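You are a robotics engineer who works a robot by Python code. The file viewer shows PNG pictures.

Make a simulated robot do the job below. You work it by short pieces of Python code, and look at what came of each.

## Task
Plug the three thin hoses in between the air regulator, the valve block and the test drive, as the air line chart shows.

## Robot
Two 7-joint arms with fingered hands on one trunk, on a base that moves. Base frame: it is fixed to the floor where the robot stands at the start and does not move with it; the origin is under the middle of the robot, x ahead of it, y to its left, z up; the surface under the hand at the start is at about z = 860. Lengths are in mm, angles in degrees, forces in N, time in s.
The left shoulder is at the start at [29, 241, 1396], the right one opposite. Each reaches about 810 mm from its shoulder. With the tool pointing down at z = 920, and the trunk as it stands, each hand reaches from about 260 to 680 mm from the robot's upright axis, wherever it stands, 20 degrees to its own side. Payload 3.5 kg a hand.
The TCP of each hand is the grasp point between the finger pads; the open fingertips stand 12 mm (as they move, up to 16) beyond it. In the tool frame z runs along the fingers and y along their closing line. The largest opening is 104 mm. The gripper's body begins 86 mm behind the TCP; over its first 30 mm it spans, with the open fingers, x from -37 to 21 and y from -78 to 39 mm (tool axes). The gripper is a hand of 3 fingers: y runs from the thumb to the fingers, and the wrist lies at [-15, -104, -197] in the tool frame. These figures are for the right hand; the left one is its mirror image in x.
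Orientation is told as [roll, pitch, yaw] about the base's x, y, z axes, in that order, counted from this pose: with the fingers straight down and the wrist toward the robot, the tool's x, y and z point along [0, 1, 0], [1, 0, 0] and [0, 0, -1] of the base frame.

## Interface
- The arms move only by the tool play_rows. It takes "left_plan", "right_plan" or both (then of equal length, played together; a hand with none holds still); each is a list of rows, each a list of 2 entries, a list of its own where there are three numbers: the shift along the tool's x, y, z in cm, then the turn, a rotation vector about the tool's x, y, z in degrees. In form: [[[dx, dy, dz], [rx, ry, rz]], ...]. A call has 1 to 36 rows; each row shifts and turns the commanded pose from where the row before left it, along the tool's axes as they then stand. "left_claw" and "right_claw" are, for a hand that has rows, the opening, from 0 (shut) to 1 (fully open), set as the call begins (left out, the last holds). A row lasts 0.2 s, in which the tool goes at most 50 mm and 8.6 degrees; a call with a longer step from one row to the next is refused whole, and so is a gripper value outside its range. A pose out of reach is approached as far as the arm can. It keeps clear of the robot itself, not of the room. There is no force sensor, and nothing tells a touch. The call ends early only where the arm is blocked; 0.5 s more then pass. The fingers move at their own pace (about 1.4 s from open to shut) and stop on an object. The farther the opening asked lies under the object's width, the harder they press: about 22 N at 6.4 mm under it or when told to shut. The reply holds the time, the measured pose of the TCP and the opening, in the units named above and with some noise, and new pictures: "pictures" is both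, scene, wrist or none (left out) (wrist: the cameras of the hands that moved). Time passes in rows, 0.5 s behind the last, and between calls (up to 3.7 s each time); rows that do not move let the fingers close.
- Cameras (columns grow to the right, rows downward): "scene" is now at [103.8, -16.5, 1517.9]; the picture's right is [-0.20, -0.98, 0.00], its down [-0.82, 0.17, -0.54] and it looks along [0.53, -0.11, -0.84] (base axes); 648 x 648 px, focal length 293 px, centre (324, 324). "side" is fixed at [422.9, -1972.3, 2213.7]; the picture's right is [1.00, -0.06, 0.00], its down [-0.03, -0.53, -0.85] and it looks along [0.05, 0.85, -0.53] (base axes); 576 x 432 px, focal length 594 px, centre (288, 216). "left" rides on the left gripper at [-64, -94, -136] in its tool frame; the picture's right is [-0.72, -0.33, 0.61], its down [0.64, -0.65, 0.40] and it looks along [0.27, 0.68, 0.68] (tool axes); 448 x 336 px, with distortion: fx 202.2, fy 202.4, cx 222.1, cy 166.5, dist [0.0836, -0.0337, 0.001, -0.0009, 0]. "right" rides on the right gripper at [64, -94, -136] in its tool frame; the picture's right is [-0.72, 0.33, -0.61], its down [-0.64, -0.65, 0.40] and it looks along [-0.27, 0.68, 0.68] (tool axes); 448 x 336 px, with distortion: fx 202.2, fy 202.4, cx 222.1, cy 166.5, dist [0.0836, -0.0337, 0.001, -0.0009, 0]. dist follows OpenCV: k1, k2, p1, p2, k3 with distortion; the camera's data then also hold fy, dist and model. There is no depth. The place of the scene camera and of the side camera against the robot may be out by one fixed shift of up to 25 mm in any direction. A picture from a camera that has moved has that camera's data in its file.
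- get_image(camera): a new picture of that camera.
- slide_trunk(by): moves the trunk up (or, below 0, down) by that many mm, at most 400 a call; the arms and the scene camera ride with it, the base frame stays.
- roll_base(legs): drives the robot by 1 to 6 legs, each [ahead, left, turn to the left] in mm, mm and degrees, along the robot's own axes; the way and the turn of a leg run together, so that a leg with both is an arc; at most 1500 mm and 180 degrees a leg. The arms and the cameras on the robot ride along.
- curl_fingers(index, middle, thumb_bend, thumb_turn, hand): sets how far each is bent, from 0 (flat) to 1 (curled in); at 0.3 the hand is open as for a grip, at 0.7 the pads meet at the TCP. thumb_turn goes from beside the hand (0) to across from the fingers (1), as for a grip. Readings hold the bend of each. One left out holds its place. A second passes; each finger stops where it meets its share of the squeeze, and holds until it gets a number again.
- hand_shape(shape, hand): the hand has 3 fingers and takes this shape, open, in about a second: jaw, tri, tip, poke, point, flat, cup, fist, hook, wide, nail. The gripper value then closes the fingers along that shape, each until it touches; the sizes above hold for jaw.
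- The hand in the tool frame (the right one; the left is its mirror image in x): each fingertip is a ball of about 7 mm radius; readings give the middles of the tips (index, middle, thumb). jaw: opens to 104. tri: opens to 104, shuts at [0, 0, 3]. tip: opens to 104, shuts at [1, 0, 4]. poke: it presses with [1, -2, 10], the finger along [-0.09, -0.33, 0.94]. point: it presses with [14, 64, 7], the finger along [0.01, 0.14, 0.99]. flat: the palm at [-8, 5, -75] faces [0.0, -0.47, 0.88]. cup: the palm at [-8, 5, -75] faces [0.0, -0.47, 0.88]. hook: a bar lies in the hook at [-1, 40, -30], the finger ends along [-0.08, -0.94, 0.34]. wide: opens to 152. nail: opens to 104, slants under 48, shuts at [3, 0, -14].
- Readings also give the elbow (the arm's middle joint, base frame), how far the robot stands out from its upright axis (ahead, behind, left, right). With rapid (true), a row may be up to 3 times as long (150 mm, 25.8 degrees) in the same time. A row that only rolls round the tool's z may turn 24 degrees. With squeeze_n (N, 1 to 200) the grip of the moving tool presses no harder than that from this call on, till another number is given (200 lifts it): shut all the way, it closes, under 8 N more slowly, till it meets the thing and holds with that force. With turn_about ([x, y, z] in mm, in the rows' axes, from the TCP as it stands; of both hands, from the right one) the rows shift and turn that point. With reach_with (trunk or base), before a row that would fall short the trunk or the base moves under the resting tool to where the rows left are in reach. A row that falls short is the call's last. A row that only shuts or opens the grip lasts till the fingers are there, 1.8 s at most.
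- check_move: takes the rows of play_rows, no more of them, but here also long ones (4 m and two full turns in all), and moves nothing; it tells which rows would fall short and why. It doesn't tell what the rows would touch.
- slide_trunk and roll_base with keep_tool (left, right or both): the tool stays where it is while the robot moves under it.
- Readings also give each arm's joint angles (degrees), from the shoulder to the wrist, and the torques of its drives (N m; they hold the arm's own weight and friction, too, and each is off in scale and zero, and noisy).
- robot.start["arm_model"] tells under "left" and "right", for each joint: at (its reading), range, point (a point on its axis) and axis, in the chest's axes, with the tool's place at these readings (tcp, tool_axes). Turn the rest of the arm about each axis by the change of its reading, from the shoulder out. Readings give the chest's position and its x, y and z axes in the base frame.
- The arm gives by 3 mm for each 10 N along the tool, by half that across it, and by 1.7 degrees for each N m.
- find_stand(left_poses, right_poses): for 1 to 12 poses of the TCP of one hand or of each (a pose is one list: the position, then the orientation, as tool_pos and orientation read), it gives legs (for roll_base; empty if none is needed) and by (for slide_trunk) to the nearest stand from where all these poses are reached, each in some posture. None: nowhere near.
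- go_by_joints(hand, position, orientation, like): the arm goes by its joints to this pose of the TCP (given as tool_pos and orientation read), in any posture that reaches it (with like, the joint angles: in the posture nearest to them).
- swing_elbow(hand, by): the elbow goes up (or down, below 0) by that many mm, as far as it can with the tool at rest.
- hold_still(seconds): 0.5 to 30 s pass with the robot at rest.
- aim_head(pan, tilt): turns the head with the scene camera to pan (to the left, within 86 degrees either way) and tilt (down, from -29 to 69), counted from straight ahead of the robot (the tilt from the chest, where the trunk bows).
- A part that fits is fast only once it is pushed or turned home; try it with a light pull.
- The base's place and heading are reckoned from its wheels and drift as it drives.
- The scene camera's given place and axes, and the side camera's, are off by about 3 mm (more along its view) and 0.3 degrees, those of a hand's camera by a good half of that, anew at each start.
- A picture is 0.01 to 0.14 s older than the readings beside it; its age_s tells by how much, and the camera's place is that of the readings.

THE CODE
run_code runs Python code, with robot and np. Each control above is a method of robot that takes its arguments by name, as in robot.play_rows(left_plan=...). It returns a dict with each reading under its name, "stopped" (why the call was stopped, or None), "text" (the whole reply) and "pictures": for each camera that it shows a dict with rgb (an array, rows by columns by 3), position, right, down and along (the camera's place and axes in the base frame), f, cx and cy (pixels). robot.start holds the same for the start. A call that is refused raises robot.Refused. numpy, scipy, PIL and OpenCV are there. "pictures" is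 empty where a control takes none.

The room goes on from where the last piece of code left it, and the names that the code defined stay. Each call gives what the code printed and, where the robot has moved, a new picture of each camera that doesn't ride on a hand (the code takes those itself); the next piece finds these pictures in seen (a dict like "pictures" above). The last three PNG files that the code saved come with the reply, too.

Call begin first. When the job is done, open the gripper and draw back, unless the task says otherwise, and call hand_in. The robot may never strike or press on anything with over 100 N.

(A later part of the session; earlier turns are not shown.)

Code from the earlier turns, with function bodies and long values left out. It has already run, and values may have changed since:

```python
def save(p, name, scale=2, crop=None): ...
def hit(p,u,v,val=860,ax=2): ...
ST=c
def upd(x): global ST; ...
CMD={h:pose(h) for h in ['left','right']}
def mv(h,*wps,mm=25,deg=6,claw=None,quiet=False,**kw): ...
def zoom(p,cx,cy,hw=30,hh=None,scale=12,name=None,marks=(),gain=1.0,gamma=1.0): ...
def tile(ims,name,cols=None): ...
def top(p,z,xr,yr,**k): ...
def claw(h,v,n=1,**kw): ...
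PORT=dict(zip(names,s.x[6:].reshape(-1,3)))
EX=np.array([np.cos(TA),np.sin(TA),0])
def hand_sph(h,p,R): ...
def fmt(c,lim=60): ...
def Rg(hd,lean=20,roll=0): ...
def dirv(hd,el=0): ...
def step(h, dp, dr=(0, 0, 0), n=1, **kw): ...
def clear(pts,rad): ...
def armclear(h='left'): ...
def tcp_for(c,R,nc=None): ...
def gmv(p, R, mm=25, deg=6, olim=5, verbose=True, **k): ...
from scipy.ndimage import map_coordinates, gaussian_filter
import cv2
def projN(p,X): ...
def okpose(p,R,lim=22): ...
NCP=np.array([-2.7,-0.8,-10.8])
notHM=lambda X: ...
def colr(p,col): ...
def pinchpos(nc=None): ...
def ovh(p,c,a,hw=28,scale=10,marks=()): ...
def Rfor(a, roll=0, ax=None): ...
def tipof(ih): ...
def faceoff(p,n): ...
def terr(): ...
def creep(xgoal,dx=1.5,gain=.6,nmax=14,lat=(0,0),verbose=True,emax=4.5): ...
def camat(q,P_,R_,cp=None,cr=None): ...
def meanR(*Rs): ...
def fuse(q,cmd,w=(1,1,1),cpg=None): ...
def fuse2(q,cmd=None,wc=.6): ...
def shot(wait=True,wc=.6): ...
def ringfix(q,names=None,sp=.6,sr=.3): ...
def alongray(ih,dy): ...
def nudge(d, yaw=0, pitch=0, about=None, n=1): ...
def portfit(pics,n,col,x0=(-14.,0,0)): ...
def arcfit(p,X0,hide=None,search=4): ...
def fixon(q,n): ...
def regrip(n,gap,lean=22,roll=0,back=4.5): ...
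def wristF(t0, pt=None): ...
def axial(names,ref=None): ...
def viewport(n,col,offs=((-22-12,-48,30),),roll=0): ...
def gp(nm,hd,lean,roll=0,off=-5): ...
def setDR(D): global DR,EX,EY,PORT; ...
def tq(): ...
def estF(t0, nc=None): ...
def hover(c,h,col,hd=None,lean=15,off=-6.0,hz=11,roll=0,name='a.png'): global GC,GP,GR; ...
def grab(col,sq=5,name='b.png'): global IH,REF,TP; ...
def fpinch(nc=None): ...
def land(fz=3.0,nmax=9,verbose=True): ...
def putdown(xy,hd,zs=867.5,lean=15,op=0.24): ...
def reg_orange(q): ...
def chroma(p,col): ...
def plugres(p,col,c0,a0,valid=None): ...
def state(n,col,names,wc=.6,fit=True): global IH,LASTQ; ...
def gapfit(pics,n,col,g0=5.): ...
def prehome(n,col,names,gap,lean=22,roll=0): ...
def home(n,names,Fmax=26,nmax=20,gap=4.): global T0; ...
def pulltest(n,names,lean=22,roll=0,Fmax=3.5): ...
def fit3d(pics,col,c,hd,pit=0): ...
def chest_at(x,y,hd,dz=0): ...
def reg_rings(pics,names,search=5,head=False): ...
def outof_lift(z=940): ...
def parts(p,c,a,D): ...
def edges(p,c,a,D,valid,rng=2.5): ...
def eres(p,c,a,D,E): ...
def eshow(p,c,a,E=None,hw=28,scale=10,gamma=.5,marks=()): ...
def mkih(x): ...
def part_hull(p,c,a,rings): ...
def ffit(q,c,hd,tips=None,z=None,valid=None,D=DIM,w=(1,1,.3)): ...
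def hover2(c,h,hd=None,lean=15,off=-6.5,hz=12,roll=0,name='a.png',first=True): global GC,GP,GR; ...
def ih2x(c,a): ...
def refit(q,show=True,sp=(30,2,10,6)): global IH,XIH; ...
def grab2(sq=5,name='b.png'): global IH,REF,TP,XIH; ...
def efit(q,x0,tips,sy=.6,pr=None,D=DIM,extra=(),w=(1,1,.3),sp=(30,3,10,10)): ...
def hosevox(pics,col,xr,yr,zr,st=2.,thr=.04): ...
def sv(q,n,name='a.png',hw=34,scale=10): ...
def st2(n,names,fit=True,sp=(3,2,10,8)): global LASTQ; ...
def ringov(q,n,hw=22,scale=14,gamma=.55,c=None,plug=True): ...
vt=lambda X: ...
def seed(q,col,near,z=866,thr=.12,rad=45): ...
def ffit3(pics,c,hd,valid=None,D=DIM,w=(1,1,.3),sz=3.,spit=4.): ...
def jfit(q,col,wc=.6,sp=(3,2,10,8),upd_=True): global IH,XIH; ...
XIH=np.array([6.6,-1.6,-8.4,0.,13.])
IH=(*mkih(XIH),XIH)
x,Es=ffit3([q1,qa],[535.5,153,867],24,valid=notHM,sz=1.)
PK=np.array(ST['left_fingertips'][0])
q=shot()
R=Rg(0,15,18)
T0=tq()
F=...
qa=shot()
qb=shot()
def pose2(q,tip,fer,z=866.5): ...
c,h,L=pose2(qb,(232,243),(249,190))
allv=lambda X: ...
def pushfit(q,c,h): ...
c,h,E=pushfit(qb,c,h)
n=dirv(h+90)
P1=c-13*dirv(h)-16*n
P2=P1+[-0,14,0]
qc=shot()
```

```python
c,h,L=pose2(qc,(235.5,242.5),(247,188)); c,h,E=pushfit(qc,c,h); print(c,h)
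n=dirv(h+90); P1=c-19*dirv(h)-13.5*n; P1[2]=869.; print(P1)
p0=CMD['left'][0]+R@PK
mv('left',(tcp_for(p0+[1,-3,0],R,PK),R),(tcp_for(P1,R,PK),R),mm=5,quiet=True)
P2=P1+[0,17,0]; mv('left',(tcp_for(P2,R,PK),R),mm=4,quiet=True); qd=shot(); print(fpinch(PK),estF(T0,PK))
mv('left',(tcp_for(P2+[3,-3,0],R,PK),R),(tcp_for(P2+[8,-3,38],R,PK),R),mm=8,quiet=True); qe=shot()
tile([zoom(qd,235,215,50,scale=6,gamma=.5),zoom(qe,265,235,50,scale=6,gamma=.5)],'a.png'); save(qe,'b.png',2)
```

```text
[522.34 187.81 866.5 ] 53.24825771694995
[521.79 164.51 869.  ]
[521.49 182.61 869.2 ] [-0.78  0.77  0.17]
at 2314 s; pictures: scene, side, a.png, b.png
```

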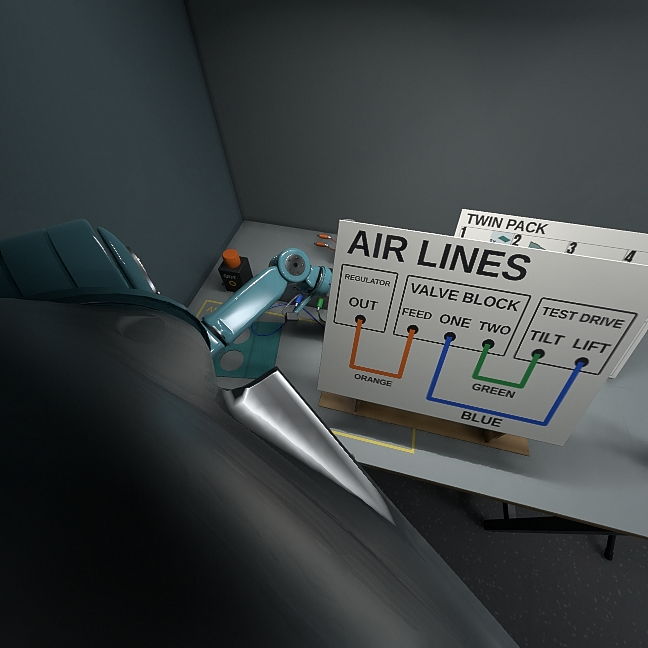

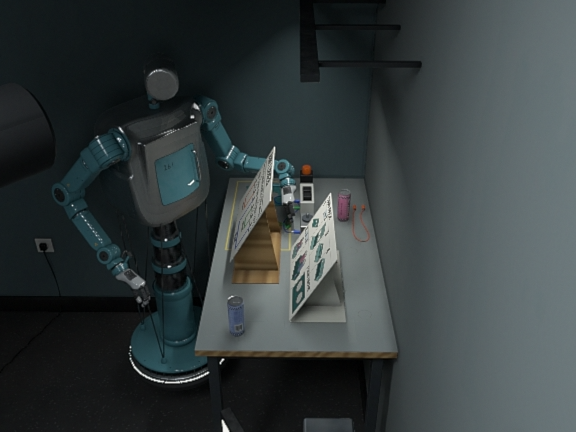

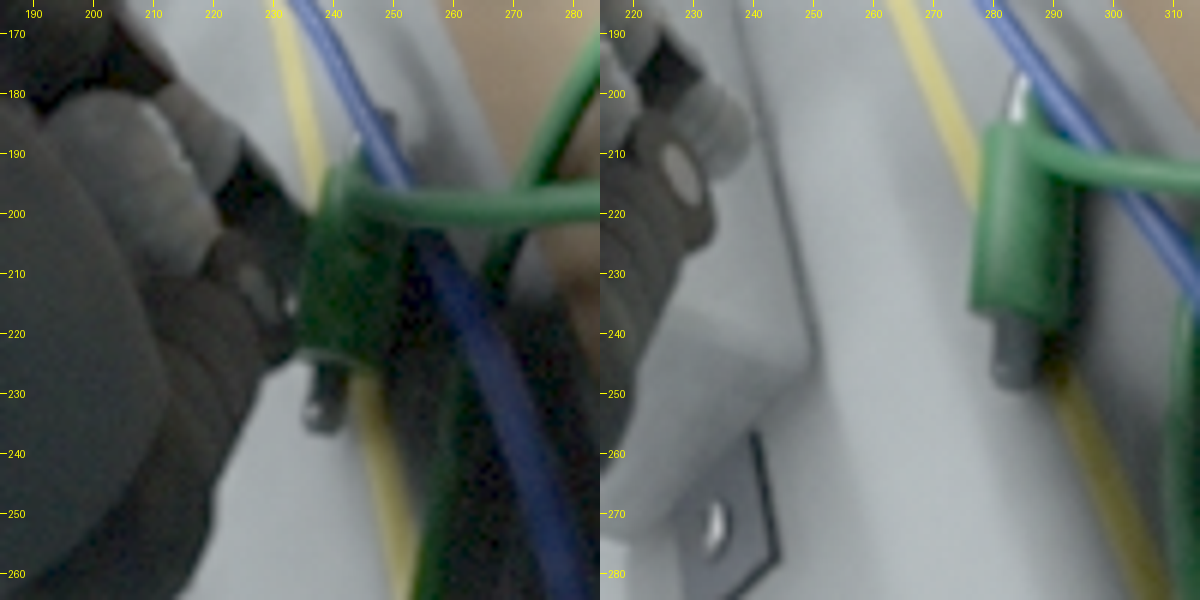

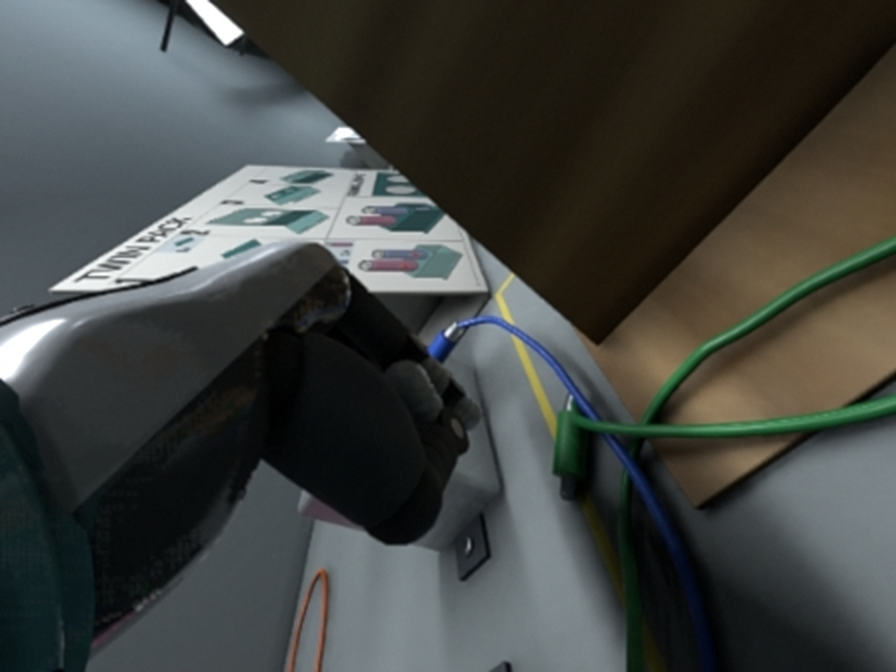

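```python
c,h,L=pose2(qe,(284,249),(285.5,195)); x,Es=ffit3([qe],[c[0],c[1],866.5],h,valid=allv,sz=.2,spit=.5); c,h=x[:3],x[3]; print(c,h,L)
R=Rg(0,9,3)
P1=c+21*dirv(h)+12*dirv(h+90); print(P1)
gmv(tcp_for([525,190,935],R,PK),R,mm=12,verbose=False)
gmv(tcp_for([P1[0]+4,P1[1],915],R,PK),R,mm=12); qf=shot()
def tritrace(pa,pb,col,pts,zr=(861,930)):
    out=[]; M=colr(pb,col)
    for u,v in pts:
        Z=np.arange(*zr,.5); X=np.array([hit(pa,u,v,z) for z in Z]); U=projN(pb,X); s_=map_coordinates(M,[U[:,1],U[:,0]],order=1); out.append((*X[s_.argmax()].round(),round(float(s_.max()),2)))
    return np.array(out)
print(tritrace(qe,qf,'blue',[(275,182),(285,196),(297,211),(310,227),(322,246),(333,266),(341,288)]))
print(tritrace(qe,qf,'green',[(290,210),(300,213),(330,216),(370,214),(314,245),(313,275),(316,300)]))
save(qf,'a.png',2)
```

```text
[513.31 197.59 866.67] 57.27782593996912 45.84441605609899
[514.56 221.75 866.67]
at [520.7, 225.6, 918.5] [9.0, -2.9, -89.9] q [-3.4, 33.5, 10.3, 103.5, 63.6, -71.7, -60.7] elb [265.2, 482.4, 1080.0] arm {} hand path {'drive': 29, 'valve': 38} t 2316.1
[[494.   178.   886.     0.25]
 [490.   199.   888.     0.26]
 [487.   218.   889.    -0.02]
 [487.   229.   884.     0.31]
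 [491.   236.   874.     0.29]
 [494.   245.   869.     0.33]
 [494.   258.   872.     0.33]]
[[507.   186.   861.     0.19]
 [468.   250.   922.     0.18]
 [478.   220.   869.     0.15]
 [460.   230.   864.     0.16]
 [502.   224.   861.     0.14]
 [513.   239.   861.     0.16]
 [515.   254.   867.     0.16]]
at 2317 s; pictures: scene, side, a.png
```

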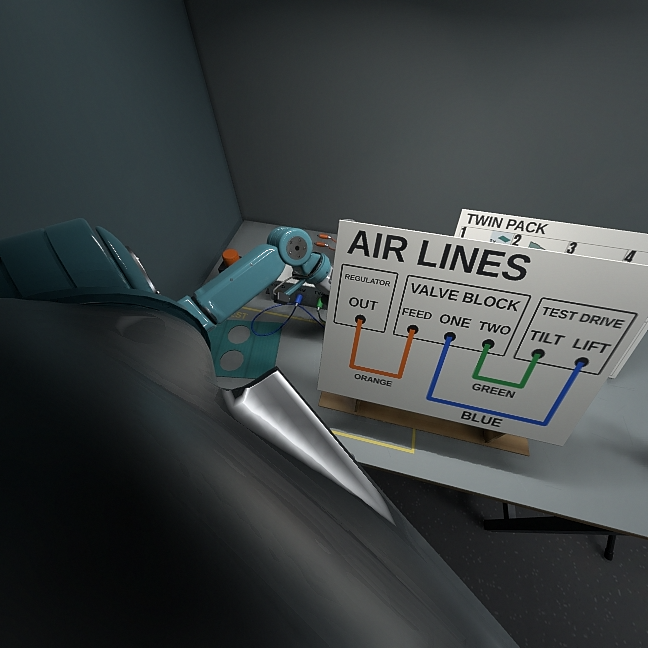

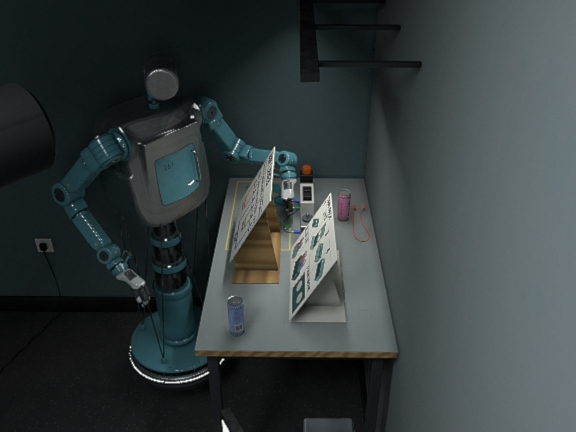

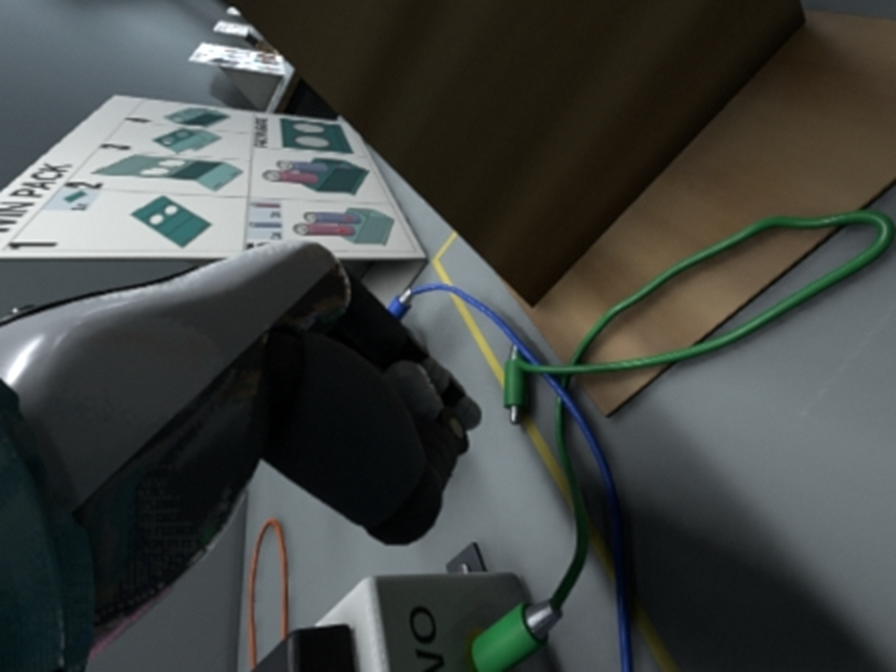

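```python
upd(robot.hold_still(seconds=.5)); T0=tq(); piv=c-22*dirv(h); print(piv)
P1=piv+44*dirv(h+16.5); P1[2]=868.3; print(P1)
for z in (895,880,872,868.3):
    mv('left',(tcp_for([P1[0],P1[1],z],R,PK),R),mm=7,quiet=True); F=estF(T0,PK)
    if np.linalg.norm(F)>4: print('force',z,F); break
else:
    Q=[shot()]
    for angs,rr in (((66,58,50),(43,42,41.5)),((42,34,26),(41,41,41))):
        mv('left',*[(tcp_for([*(piv+r_*dirv(a))[:2],868.3],R,PK),R) for a,r_ in zip(angs,rr)],mm=3.5,quiet=True); Q.append(shot()); print(fpinch(PK),estF(T0,PK))
    tile([zoom(q,235,205,45,scale=5,gamma=.5) for q in Q],'a.png',3)
```

```text
[501.42 179.09 866.67]
[513.71 221.33 868.3 ]
[527.98 211.29 867.99] [-0.12 -0.13  0.1 ]
[537.6  198.68 868.23] [-0.02 -0.38  0.05]
at 2325 s; pictures: scene, side, a.png
```

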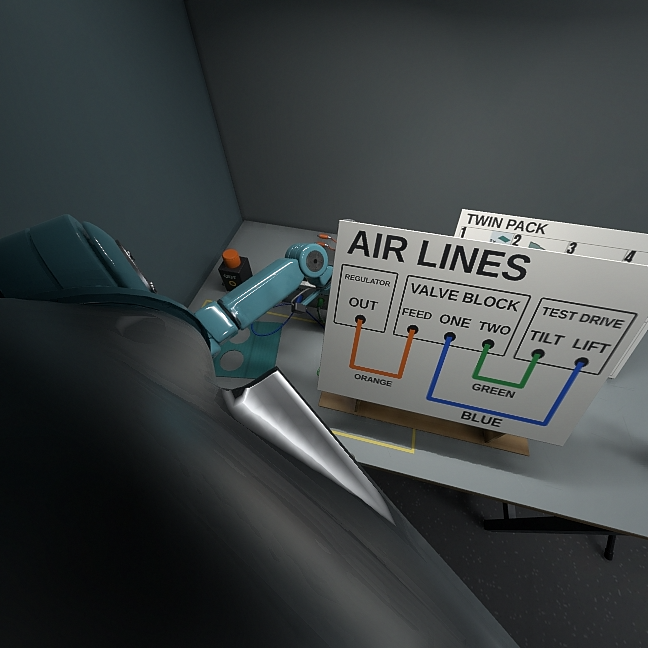

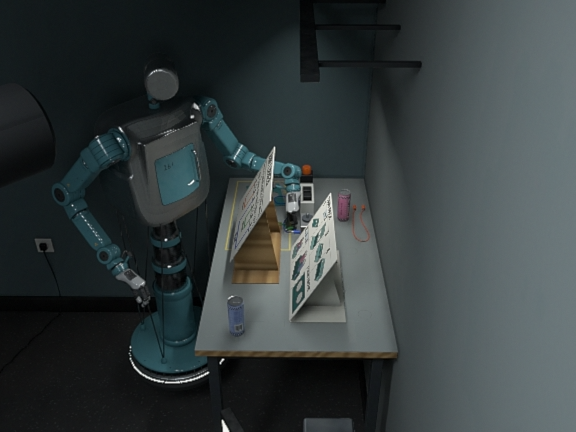

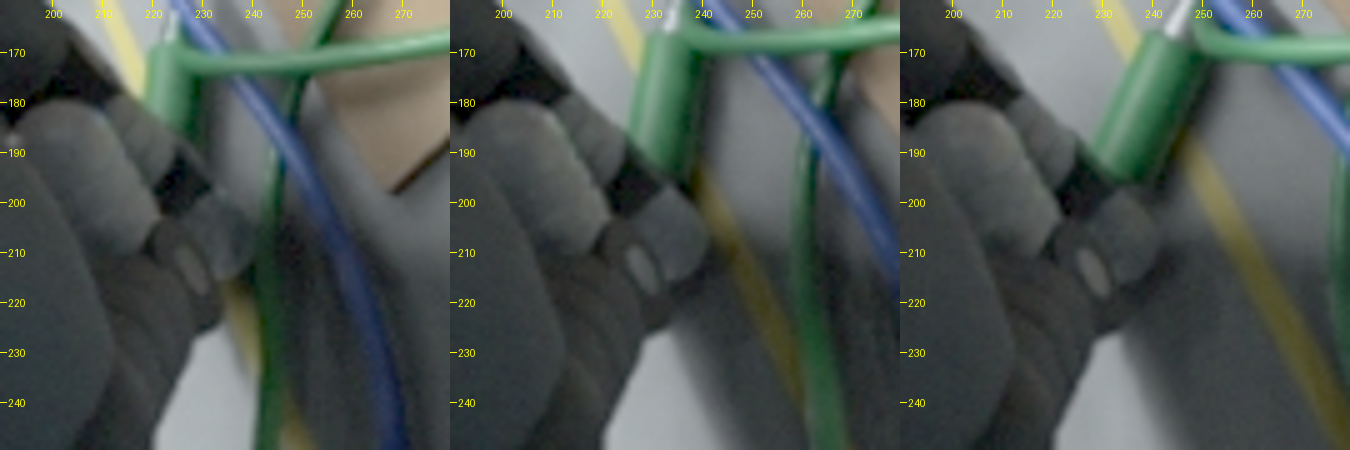

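```python
step('left',[0,3,0]); step('left',[-6,0,45],n=5); q=shot()
def autoplug(q,col,near,z=866.5,rad=45,thr=.13,k=7):
    M=(colr(q,col)>thr).astype(np.uint8); M=cv2.morphologyEx(M,cv2.MORPH_OPEN,cv2.getStructuringElement(cv2.MORPH_ELLIPSE,(k,k))); v,u=np.nonzero(M)
    X=np.array([hit(q,a,b,z) for a,b in zip(u,v)]); X=X[np.linalg.norm(X[:,:2]-np.array(near)[:2],axis=1)<rad]; m=X.mean(0); w,V=np.linalg.eigh(np.cov((X-m)[:,:2].T)); return m,float(np.degrees(np.arctan2(V[1,1],V[0,1]))),len(X)
top(q,866.5,(480,570),(130,230),s=8,gamma=.6).save('a.png'); print(autoplug(q,'green',[522,180]))
```

```text
(array([520.39, 188.04, 866.5 ]), -153.98110704706548, 182)
at 2328 s; pictures: scene, side, a.png
```

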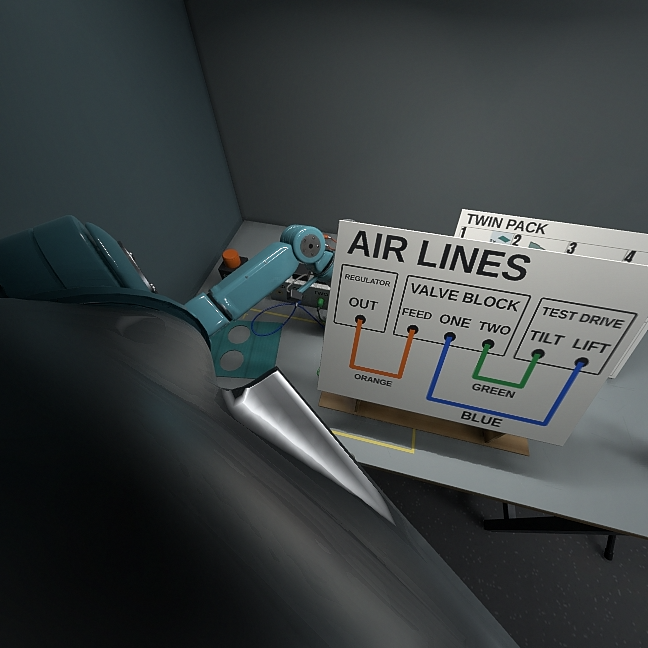

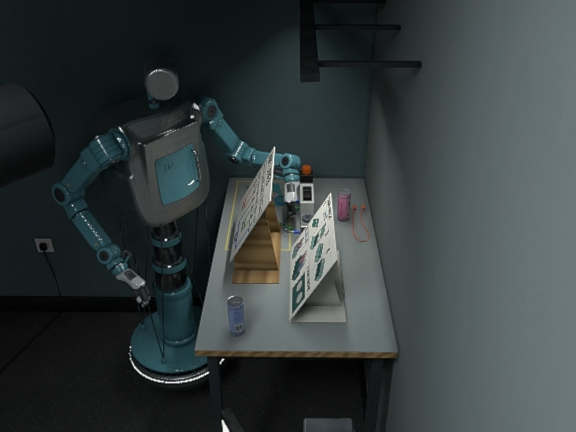

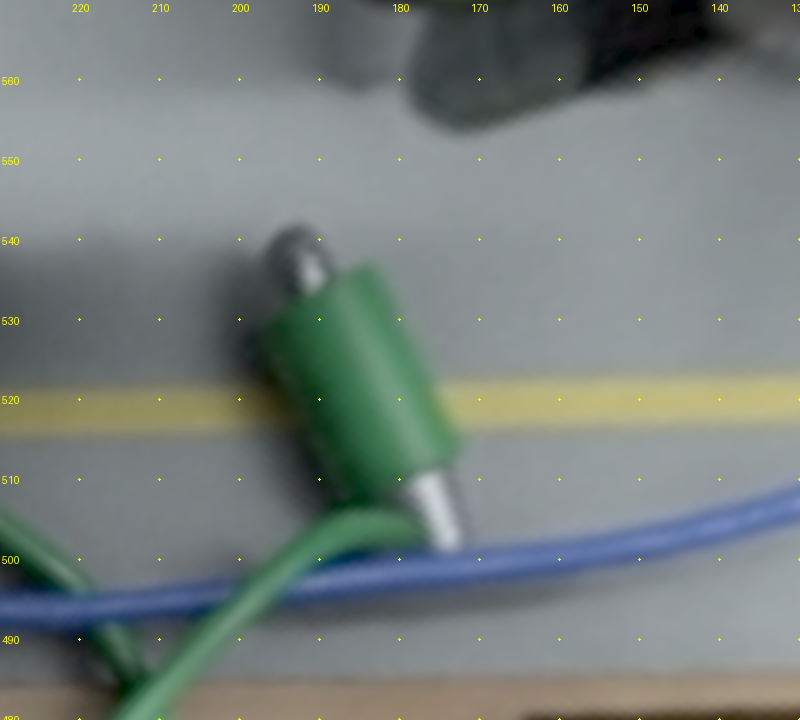

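```python
x,Es=ffit3([q],[521,184.5,866.5],22,valid=allv,sz=.2,spit=.5); c,h=x[:3],x[3]; print(c,h)
g=c-6.5*dirv(h)
for hd in (10,17,24):
  for lean in (6,10,14):
    R=Rg(hd,lean,0); print(hd,lean,[fmt(clear(*hand_sph('left',tcp_for(g+[0,0,dz],R,NCP),R)),35) for dz in (0,15,45)],(tcp_for(g,R,NCP)+R@[3,38,-35]).round(),(tcp_for(g,R,NCP)+R@[0,-40,-35]).round())
```

```text
[521.9  184.99 866.54] 26.6839027990088
10 6 [{'chart': 27, 'drive': 14, 'table': 14}, {'chart': 30, 'drive': 15, 'table': 29}, {'chart': 35, 'drive': 19}] [526. 144. 891.] [509. 221. 891.]
10 10 [{'chart': 22, 'drive': 19, 'table': 14}, {'chart': 25, 'drive': 19, 'table': 29}, {'chart': 30, 'drive': 21}] [524. 144. 891.] [508. 220. 891.]
10 14 [{'chart': 17, 'drive': 22, 'table': 14}, {'chart': 20, 'drive': 22, 'table': 29}, {'chart': 23, 'drive': 22}] [523. 144. 891.] [506. 220. 891.]
17 6 [{'chart': 27, 'drive': 13, 'table': 14}, {'chart': 29, 'drive': 13, 'table': 29}, {'chart': 33, 'drive': 14}] [530. 146. 891.] [505. 220. 891.]
17 10 [{'chart': 22, 'drive': 16, 'table': 14}, {'chart': 24, 'drive': 16, 'table': 29}, {'chart': 22, 'drive': 16}] [529. 145. 891.] [503. 219. 891.]
17 14 [{'chart': 17, 'drive': 18, 'table': 14}, {'chart': 19, 'drive': 18, 'table': 29}, {'chart': 12, 'drive': 18}] [527. 145. 891.] [502. 219. 891.]
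24 6 [{'chart': 26, 'drive': 10, 'table': 14}, {'chart': 29, 'drive': 10, 'table': 29}, {'chart': 22, 'drive': 10}] [535. 148. 891.] [500. 218. 891.]
24 10 [{'chart': 21, 'drive': 12, 'table': 14}, {'chart': 24, 'drive': 12, 'table': 29}, {'chart': 11, 'drive': 12}] [533. 147. 891.] [499. 217. 891.]
24 14 [{'chart': 16, 'drive': 13, 'table': 14}, {'chart': 14, 'drive': 13, 'table': 29}, {'chart': 0, 'drive': 13}] [532. 146. 891.] [497. 217. 891.]
at 2328 s; pictures: none, as the robot has not moved
```

```python
R=Rg(0,9,5); tp_=c+1.0*dirv(h)
mv('left',(tcp_for([tp_[0],tp_[1],895],R,PK),R),mm=8,quiet=True); mv('left',(tcp_for([tp_[0],tp_[1],884],R,PK),R),mm=4,quiet=True)
q=shot(); T0=tq(); print(q['tool'][0]+q['tool'][1]@PK)
for i in range(8):
    step('left',[0,0,-1]); F=estF(T0,PK); print(i,fpinch(PK),F)
    if F[2]<-1.8: break
step('left',13*dirv(h-4),n=5); print(fpinch(PK),estF(T0,PK)); q1=shot()
step('left',[0,0,10],n=2); step('left',[-4,12,30],n=3); q=shot()
top(q,866.5,(480,570),(130,230),s=8,gamma=.6).save('a.png'); print(autoplug(q,'green',[532,188]))
```

```text
[522.59 185.44 884.38]
0 [522.02 185.85 883.13] [ 0.22 -0.81 -0.89]
1 [523.19 185.68 881.63] [ 0.38 -0.99 -0.85]
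2 [522.21 185.47 880.64] [ 0.34 -0.83 -0.71]
3 [522.28 185.17 880.26] [ 0.26 -0.61 -1.98]
[534.38 188.78 879.99] [ 0.76 -0.58 -3.98]
(array([522.22, 186.56, 866.5 ]), -156.7866769405032, 173)
at 2337 s; pictures: scene, side, a.png
```

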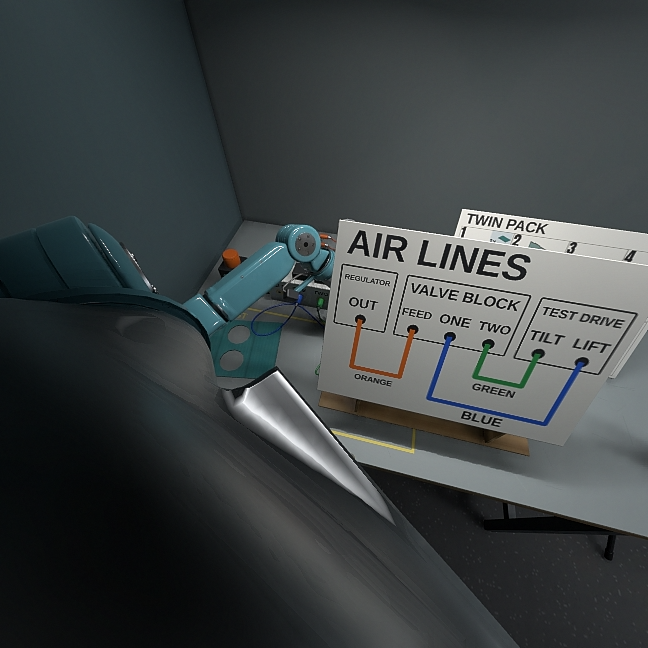

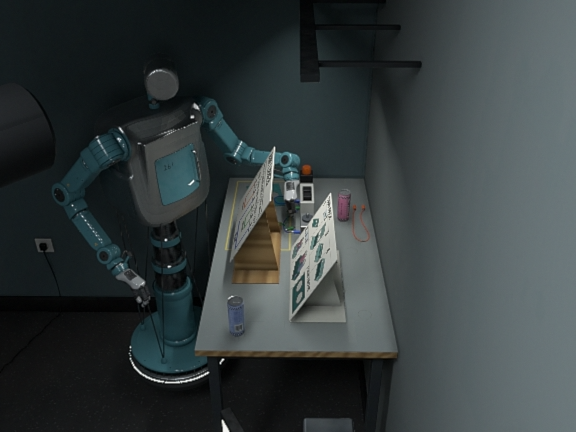

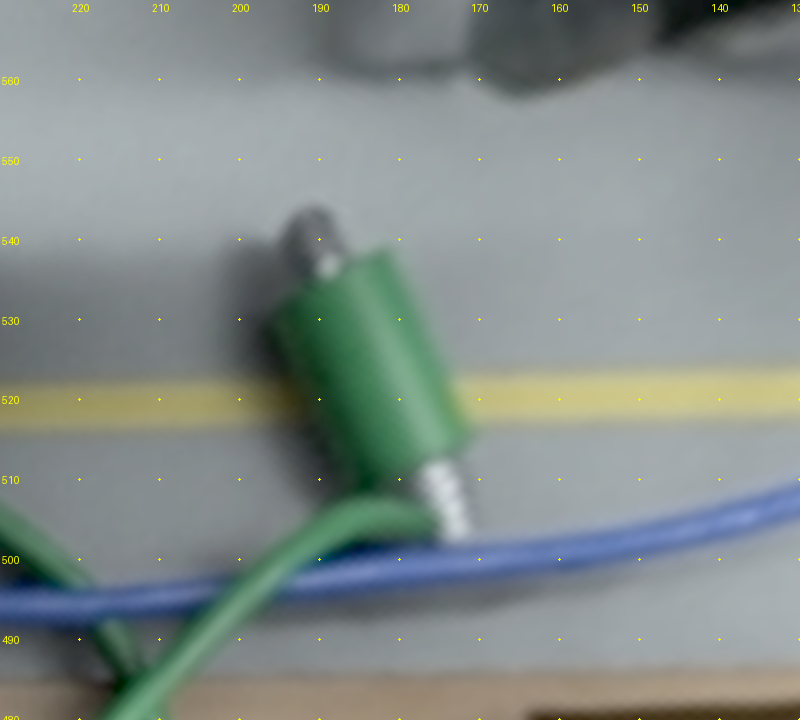

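```python
x,Es=ffit3([q],[523.5,183.5,866.5],24,valid=allv,sz=.2,spit=.5); c,h=x[:3],x[3]; print(c,h)
P1=c+18*dirv(h)+15*dirv(h+90); P1[2]=868.3
R=Rg(0,12,5)
mv('left',(tcp_for([P1[0],P1[1],890],R,PK),R),mm=8,quiet=True); mv('left',(tcp_for(P1,R,PK),R),mm=6,quiet=True)
mv('left',(tcp_for([540,194,868.3],R,PK),R),(tcp_for([543,180,868.3],R,PK),R),mm=3.5,quiet=True); print(fpinch(PK))
step('left',[-1,4,0]); step('left',[-10,6,45],n=5); q=shot()
top(q,866.5,(480,570),(130,230),s=8,gamma=.6).save('a.png'); print(autoplug(q,'green',[526,175]))
```

```text
[523.96 183.57 866.52] 25.15713458647717
[543.19 180.46 867.05]
(array([526.33, 175.06, 866.5 ]), 164.57414992102105, 214)
at 2345 s; pictures: scene, side, a.png
```

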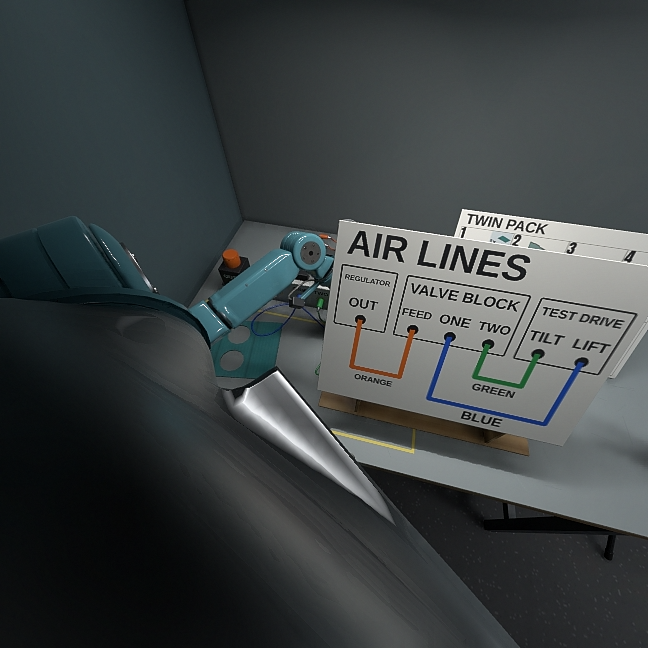

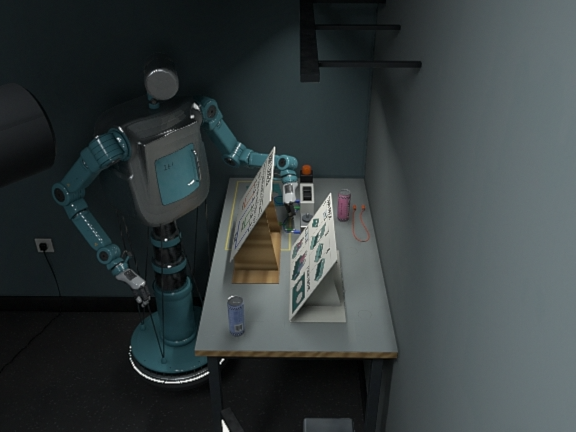

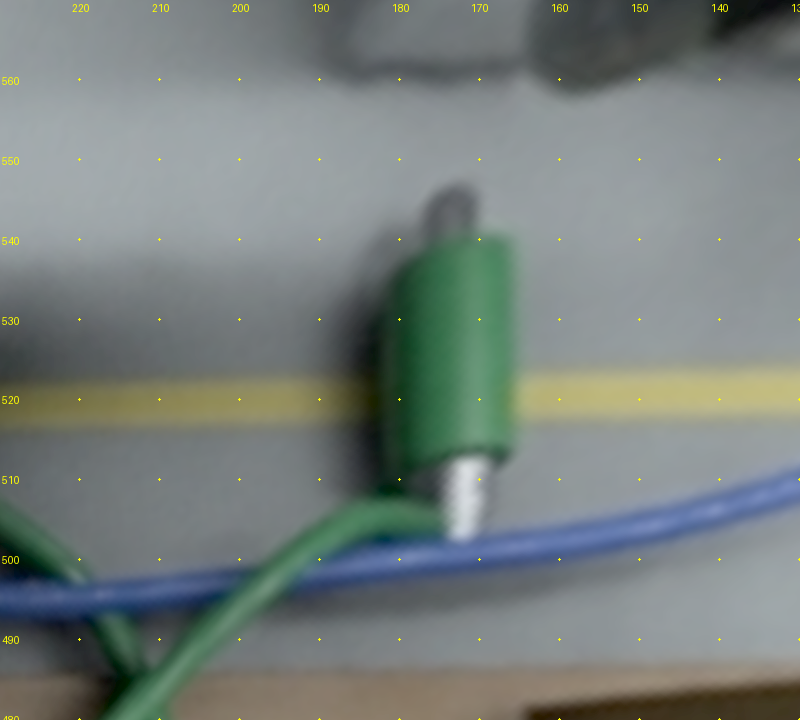

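```python
qp=q; upd(robot.hand_shape(shape='nail',hand='left')); claw('left',0.22,squeeze_n=5)
R=Rg(3,13,0); gmv(tcp_for([521,174,905],R,NCP),R,mm=10); qb=shot()
x,Es=ffit3([qp,qb],[525.5,173.5,866.5],0,valid=notHM,sz=1.,spit=1); print(x)
hover2(x[:3].copy(),x[3],lean=13,first=False); print(fmt(armclear(),50))
```

```text
at [525.5, 173.4, 895.5] [13.0, 0.0, -87.2] q [2.3, 27.1, 1.5, 101.9, 48.2, -67.6, -54.6] elb [269.0, 441.0, 1062.0] arm {'chart': 38} hand path {'chart': 28, 'drive': 17} t 2349.5
[524.03 174.42 867.47   0.73   0.8 ]
plug [523.57 174.61 867.47] 1.2 pinch->goal [ -0.14   0.27 -12.43] cmd-P [ 0.33  0.14 -0.43]
{'chart': 40}
at 2352 s; pictures: scene, side, a.png
```

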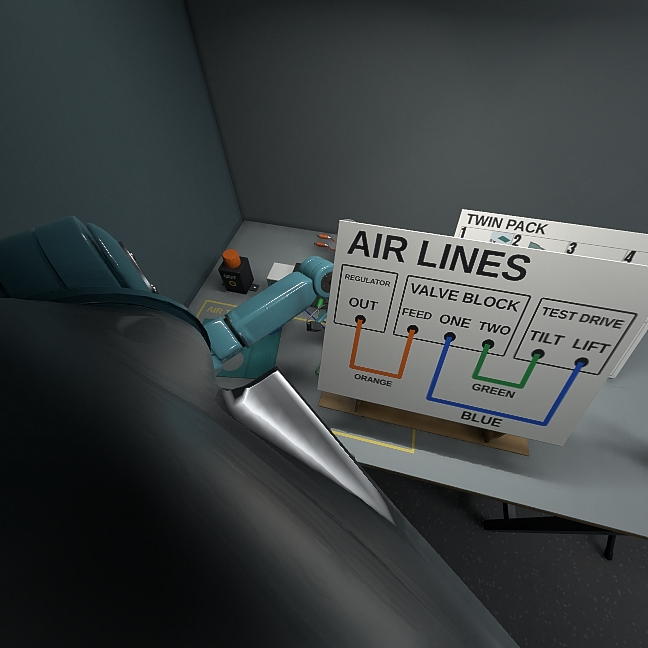

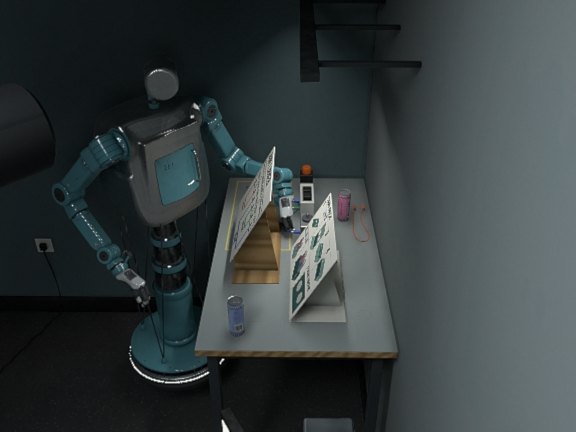

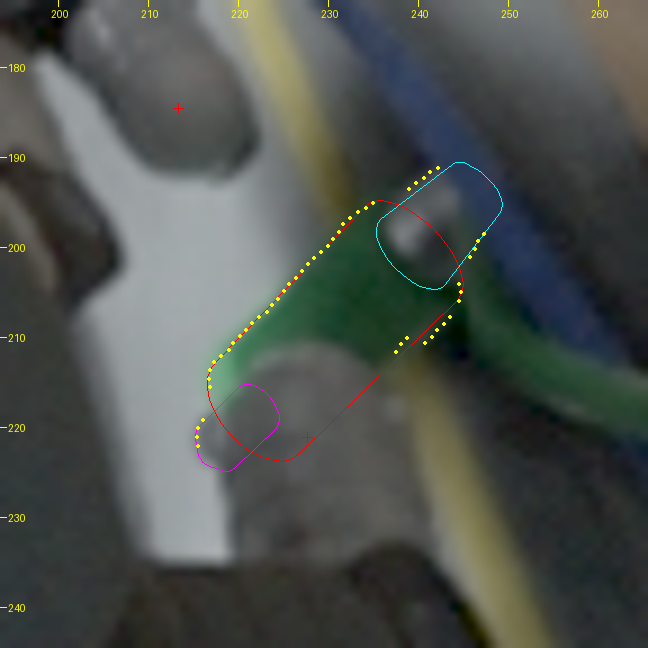

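```python
ok=land(fz=3.5); print(ok)
if ok: grab2()
```

```text
dz 0.5 pinch [516.94 175.17 867.54] F [ 0.15  0.02 -0.23]
   dz -0.5 pinch [517.   175.91 866.33] F [-0.37  0.58  0.46]
   dz -1.5 pinch [517.3  175.7  865.28] F [ 0.07 -0.09 -0.3 ]
   dz -2.5 pinch [517.89 175.07 864.59] F [-0.15 -0.09 -1.22]
   dz -3.5 pinch [517.77 174.8  864.44] F [-0.35  0.41 -3.25]
   dz -4.5 pinch [517.74 175.32 864.27] F [-0.23  0.61 -5.01]
True
closed w 11.1 prior [  6.7   -0.35 -14.41   2.69  13.04] tips [-3.4, 11.5, -14.8] [-2.1, -13.1, -15.2]
  in hand [  8.96   0.16 -12.65   6.07  20.89] sd [0.45 0.48 0.55 1.65 1.59] n 36 cost 0.53
  in hand [  6.49  -0.38 -11.23   0.23  14.33] sd [0.47 0.55 0.63 2.16 2.19] n 43 cost 0.36
lifted w 9.1
at 2360 s; pictures: scene, side, b.png
```

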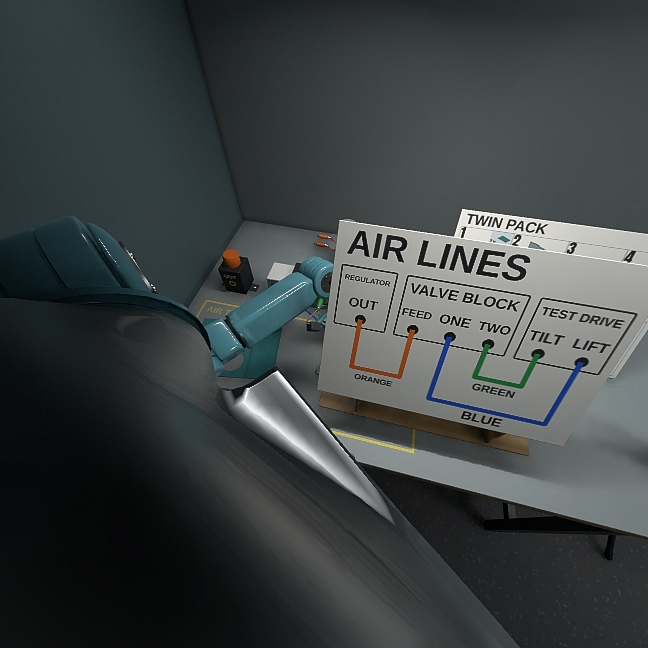

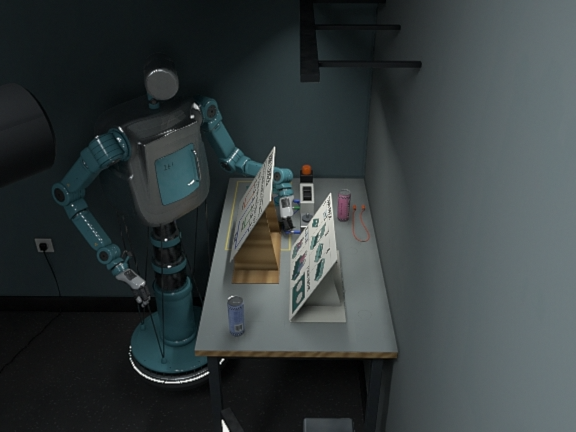

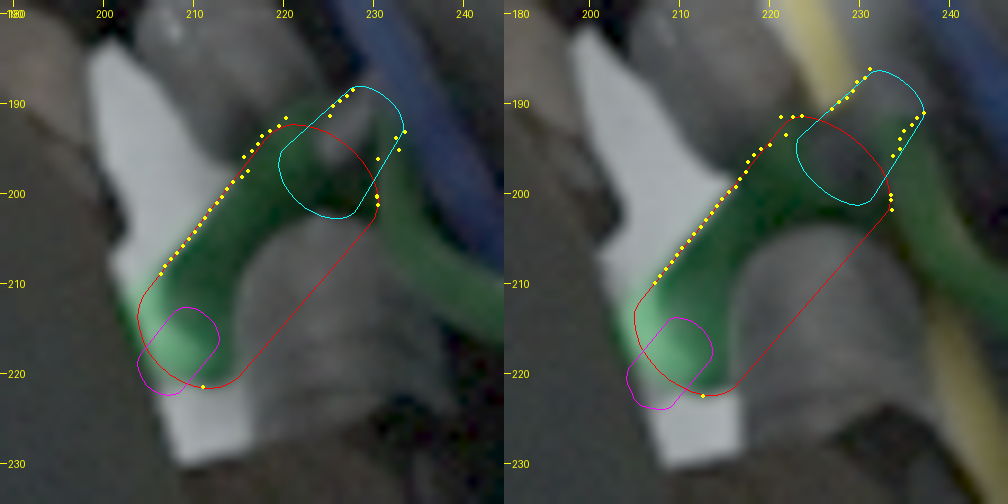

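```python
R=Rfor(IH[1],4); gmv(tcp_for([527,170,890],R,NCP),R,mm=8,verbose=False); qa=shot(); i1=jfit(qa,'green',wc=.35)
R=Rfor(IH[1],10); gmv(tcp_for(PORT['TILT']-8*EX,R,tipof(IH)),R,mm=7); qb=shot(); i2=jfit(qb,'green',wc=.35); X1=XIH.copy(); i3=refit(qb,sp=(3,2,10,8))
tile([i1,i2,i3],'a.png',3); save(qb,'b.png',2); print(qb['tips'])
```

```text
in hand [  6.33  -0.45 -11.35  -0.97  11.66] y0 -0.4
at [533.3, 155.1, 889.4] [11.7, -10.1, -90.9] q [3.5, 26.4, 3.6, 93.5, 63.0, -62.5, -68.2] elb [268.9, 436.9, 1061.5] arm {} hand path {'chart': 32, 'drive': 17} t 2362.9
  in hand [  6.36  -0.42 -11.23  -0.6   11.82] y0 -0.4
  in hand [  6.51  -0.26 -11.03  -0.55  11.78] sd [0.37 0.44 0.53 1.65 1.9 ] n 47 cost 0.37
[[-3.5, 10.9, -14.6], [9.0, -3.3, -53.8], [-2.8, -13.3, -14.3]]
at 2363 s; pictures: scene, side, a.png, b.png
```

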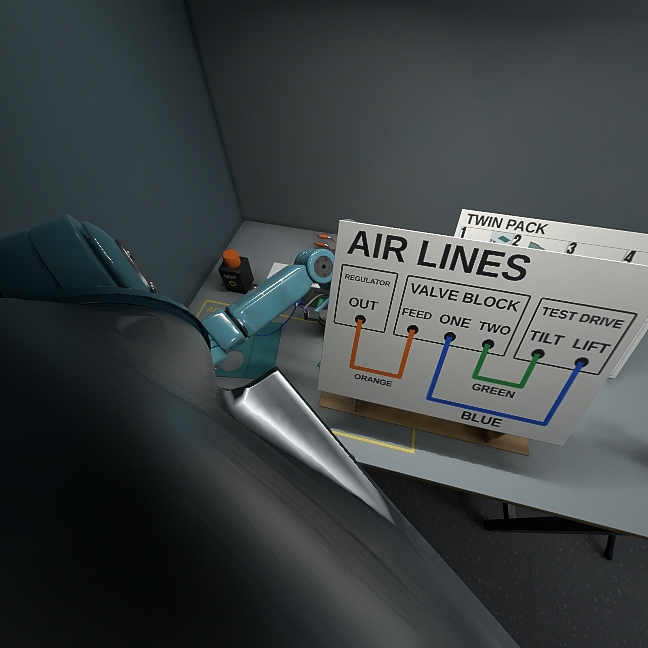

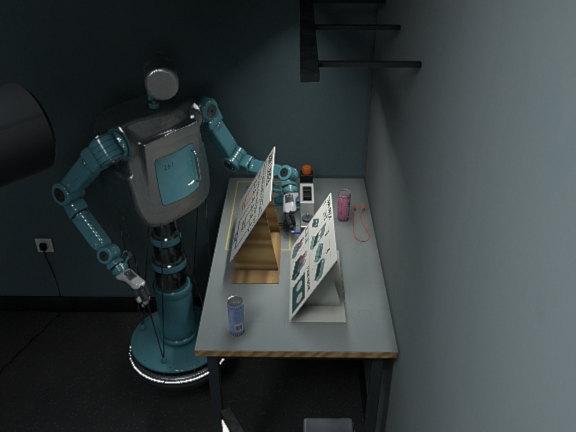

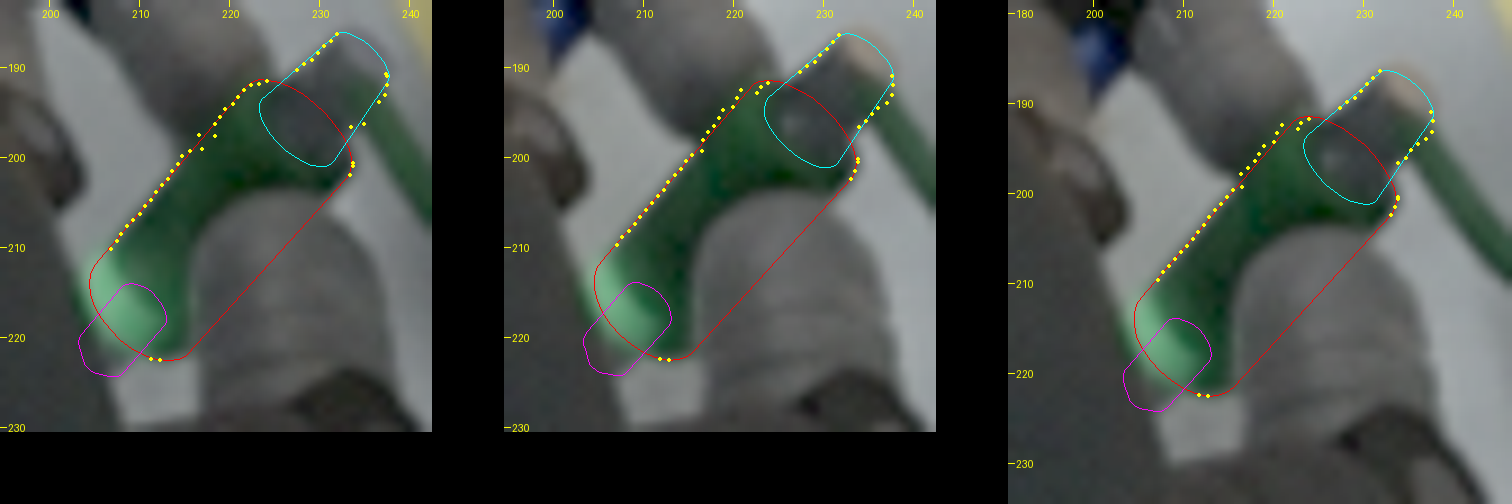

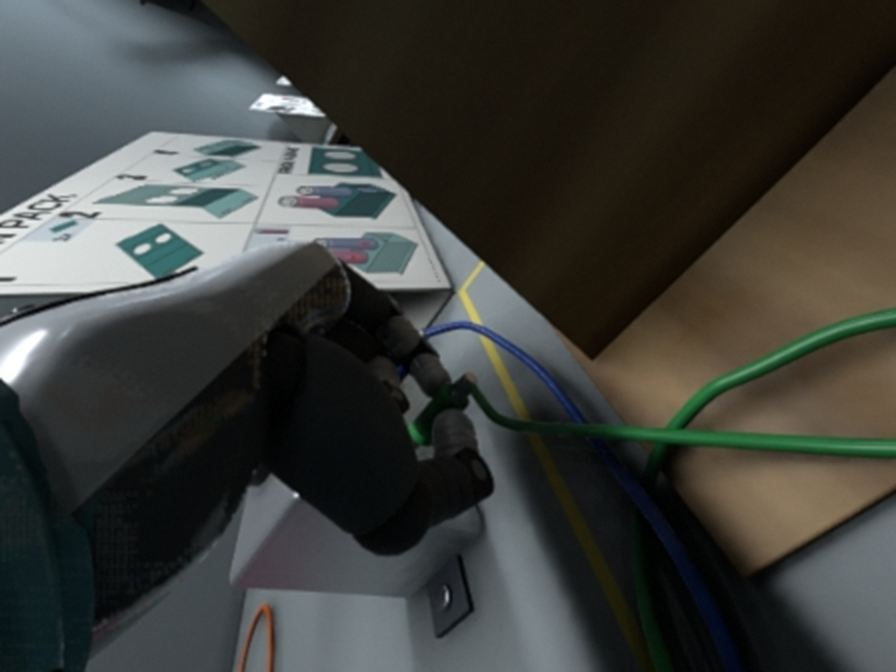

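```python
XIH=(XIH+X1)/2; IH=(*mkih(XIH),XIH); T0=tq()
e,yp,q=st2('TILT',None,fit=False)
nudge([-4.0-e[0],-.6*e[1],-.6*e[2]],-.5*yp[0],-.5*yp[1],n=2); e1,yp,q=st2('TILT',None,fit=False); ims=[ringov(q,'TILT',hw=18,scale=12,c=(210,220))]
nudge([2.3,0,0]); e2,yp,q=st2('TILT',None,fit=False); ims+=[ringov(q,'TILT',hw=18,scale=12,c=(210,220)),zoom(q,210,220,18,scale=12,gamma=.55)]
jfit(q,'green',wc=.35,upd_=False); tile(ims,'a.png',3)
```

```text
tip [-7.25 -0.87 -0.8 ] yaw/pitch [-0.26 -0.18] cmd-P [-0.59  0.6   0.53] fix None w 9.1 F -0.1 thumb [-2.8, -13.3, -14.3]
tip [-4.57  0.33 -0.68] yaw/pitch [-0.29 -0.12] cmd-P [-0.01 -0.14  0.87] fix None w 9.0 F -0.0 thumb [-2.8, -13.3, -14.3]
tip [-2.47  1.24 -0.47] yaw/pitch [-0.23 -0.14] cmd-P [ 0.19 -1.03  0.66] fix None w 9.0 F -0.0 thumb [-2.8, -13.3, -14.3]
  in hand [  6.44  -0.39 -11.6    0.23  13.19] y0 -0.4
at 2366 s; pictures: scene, side, a.png
```

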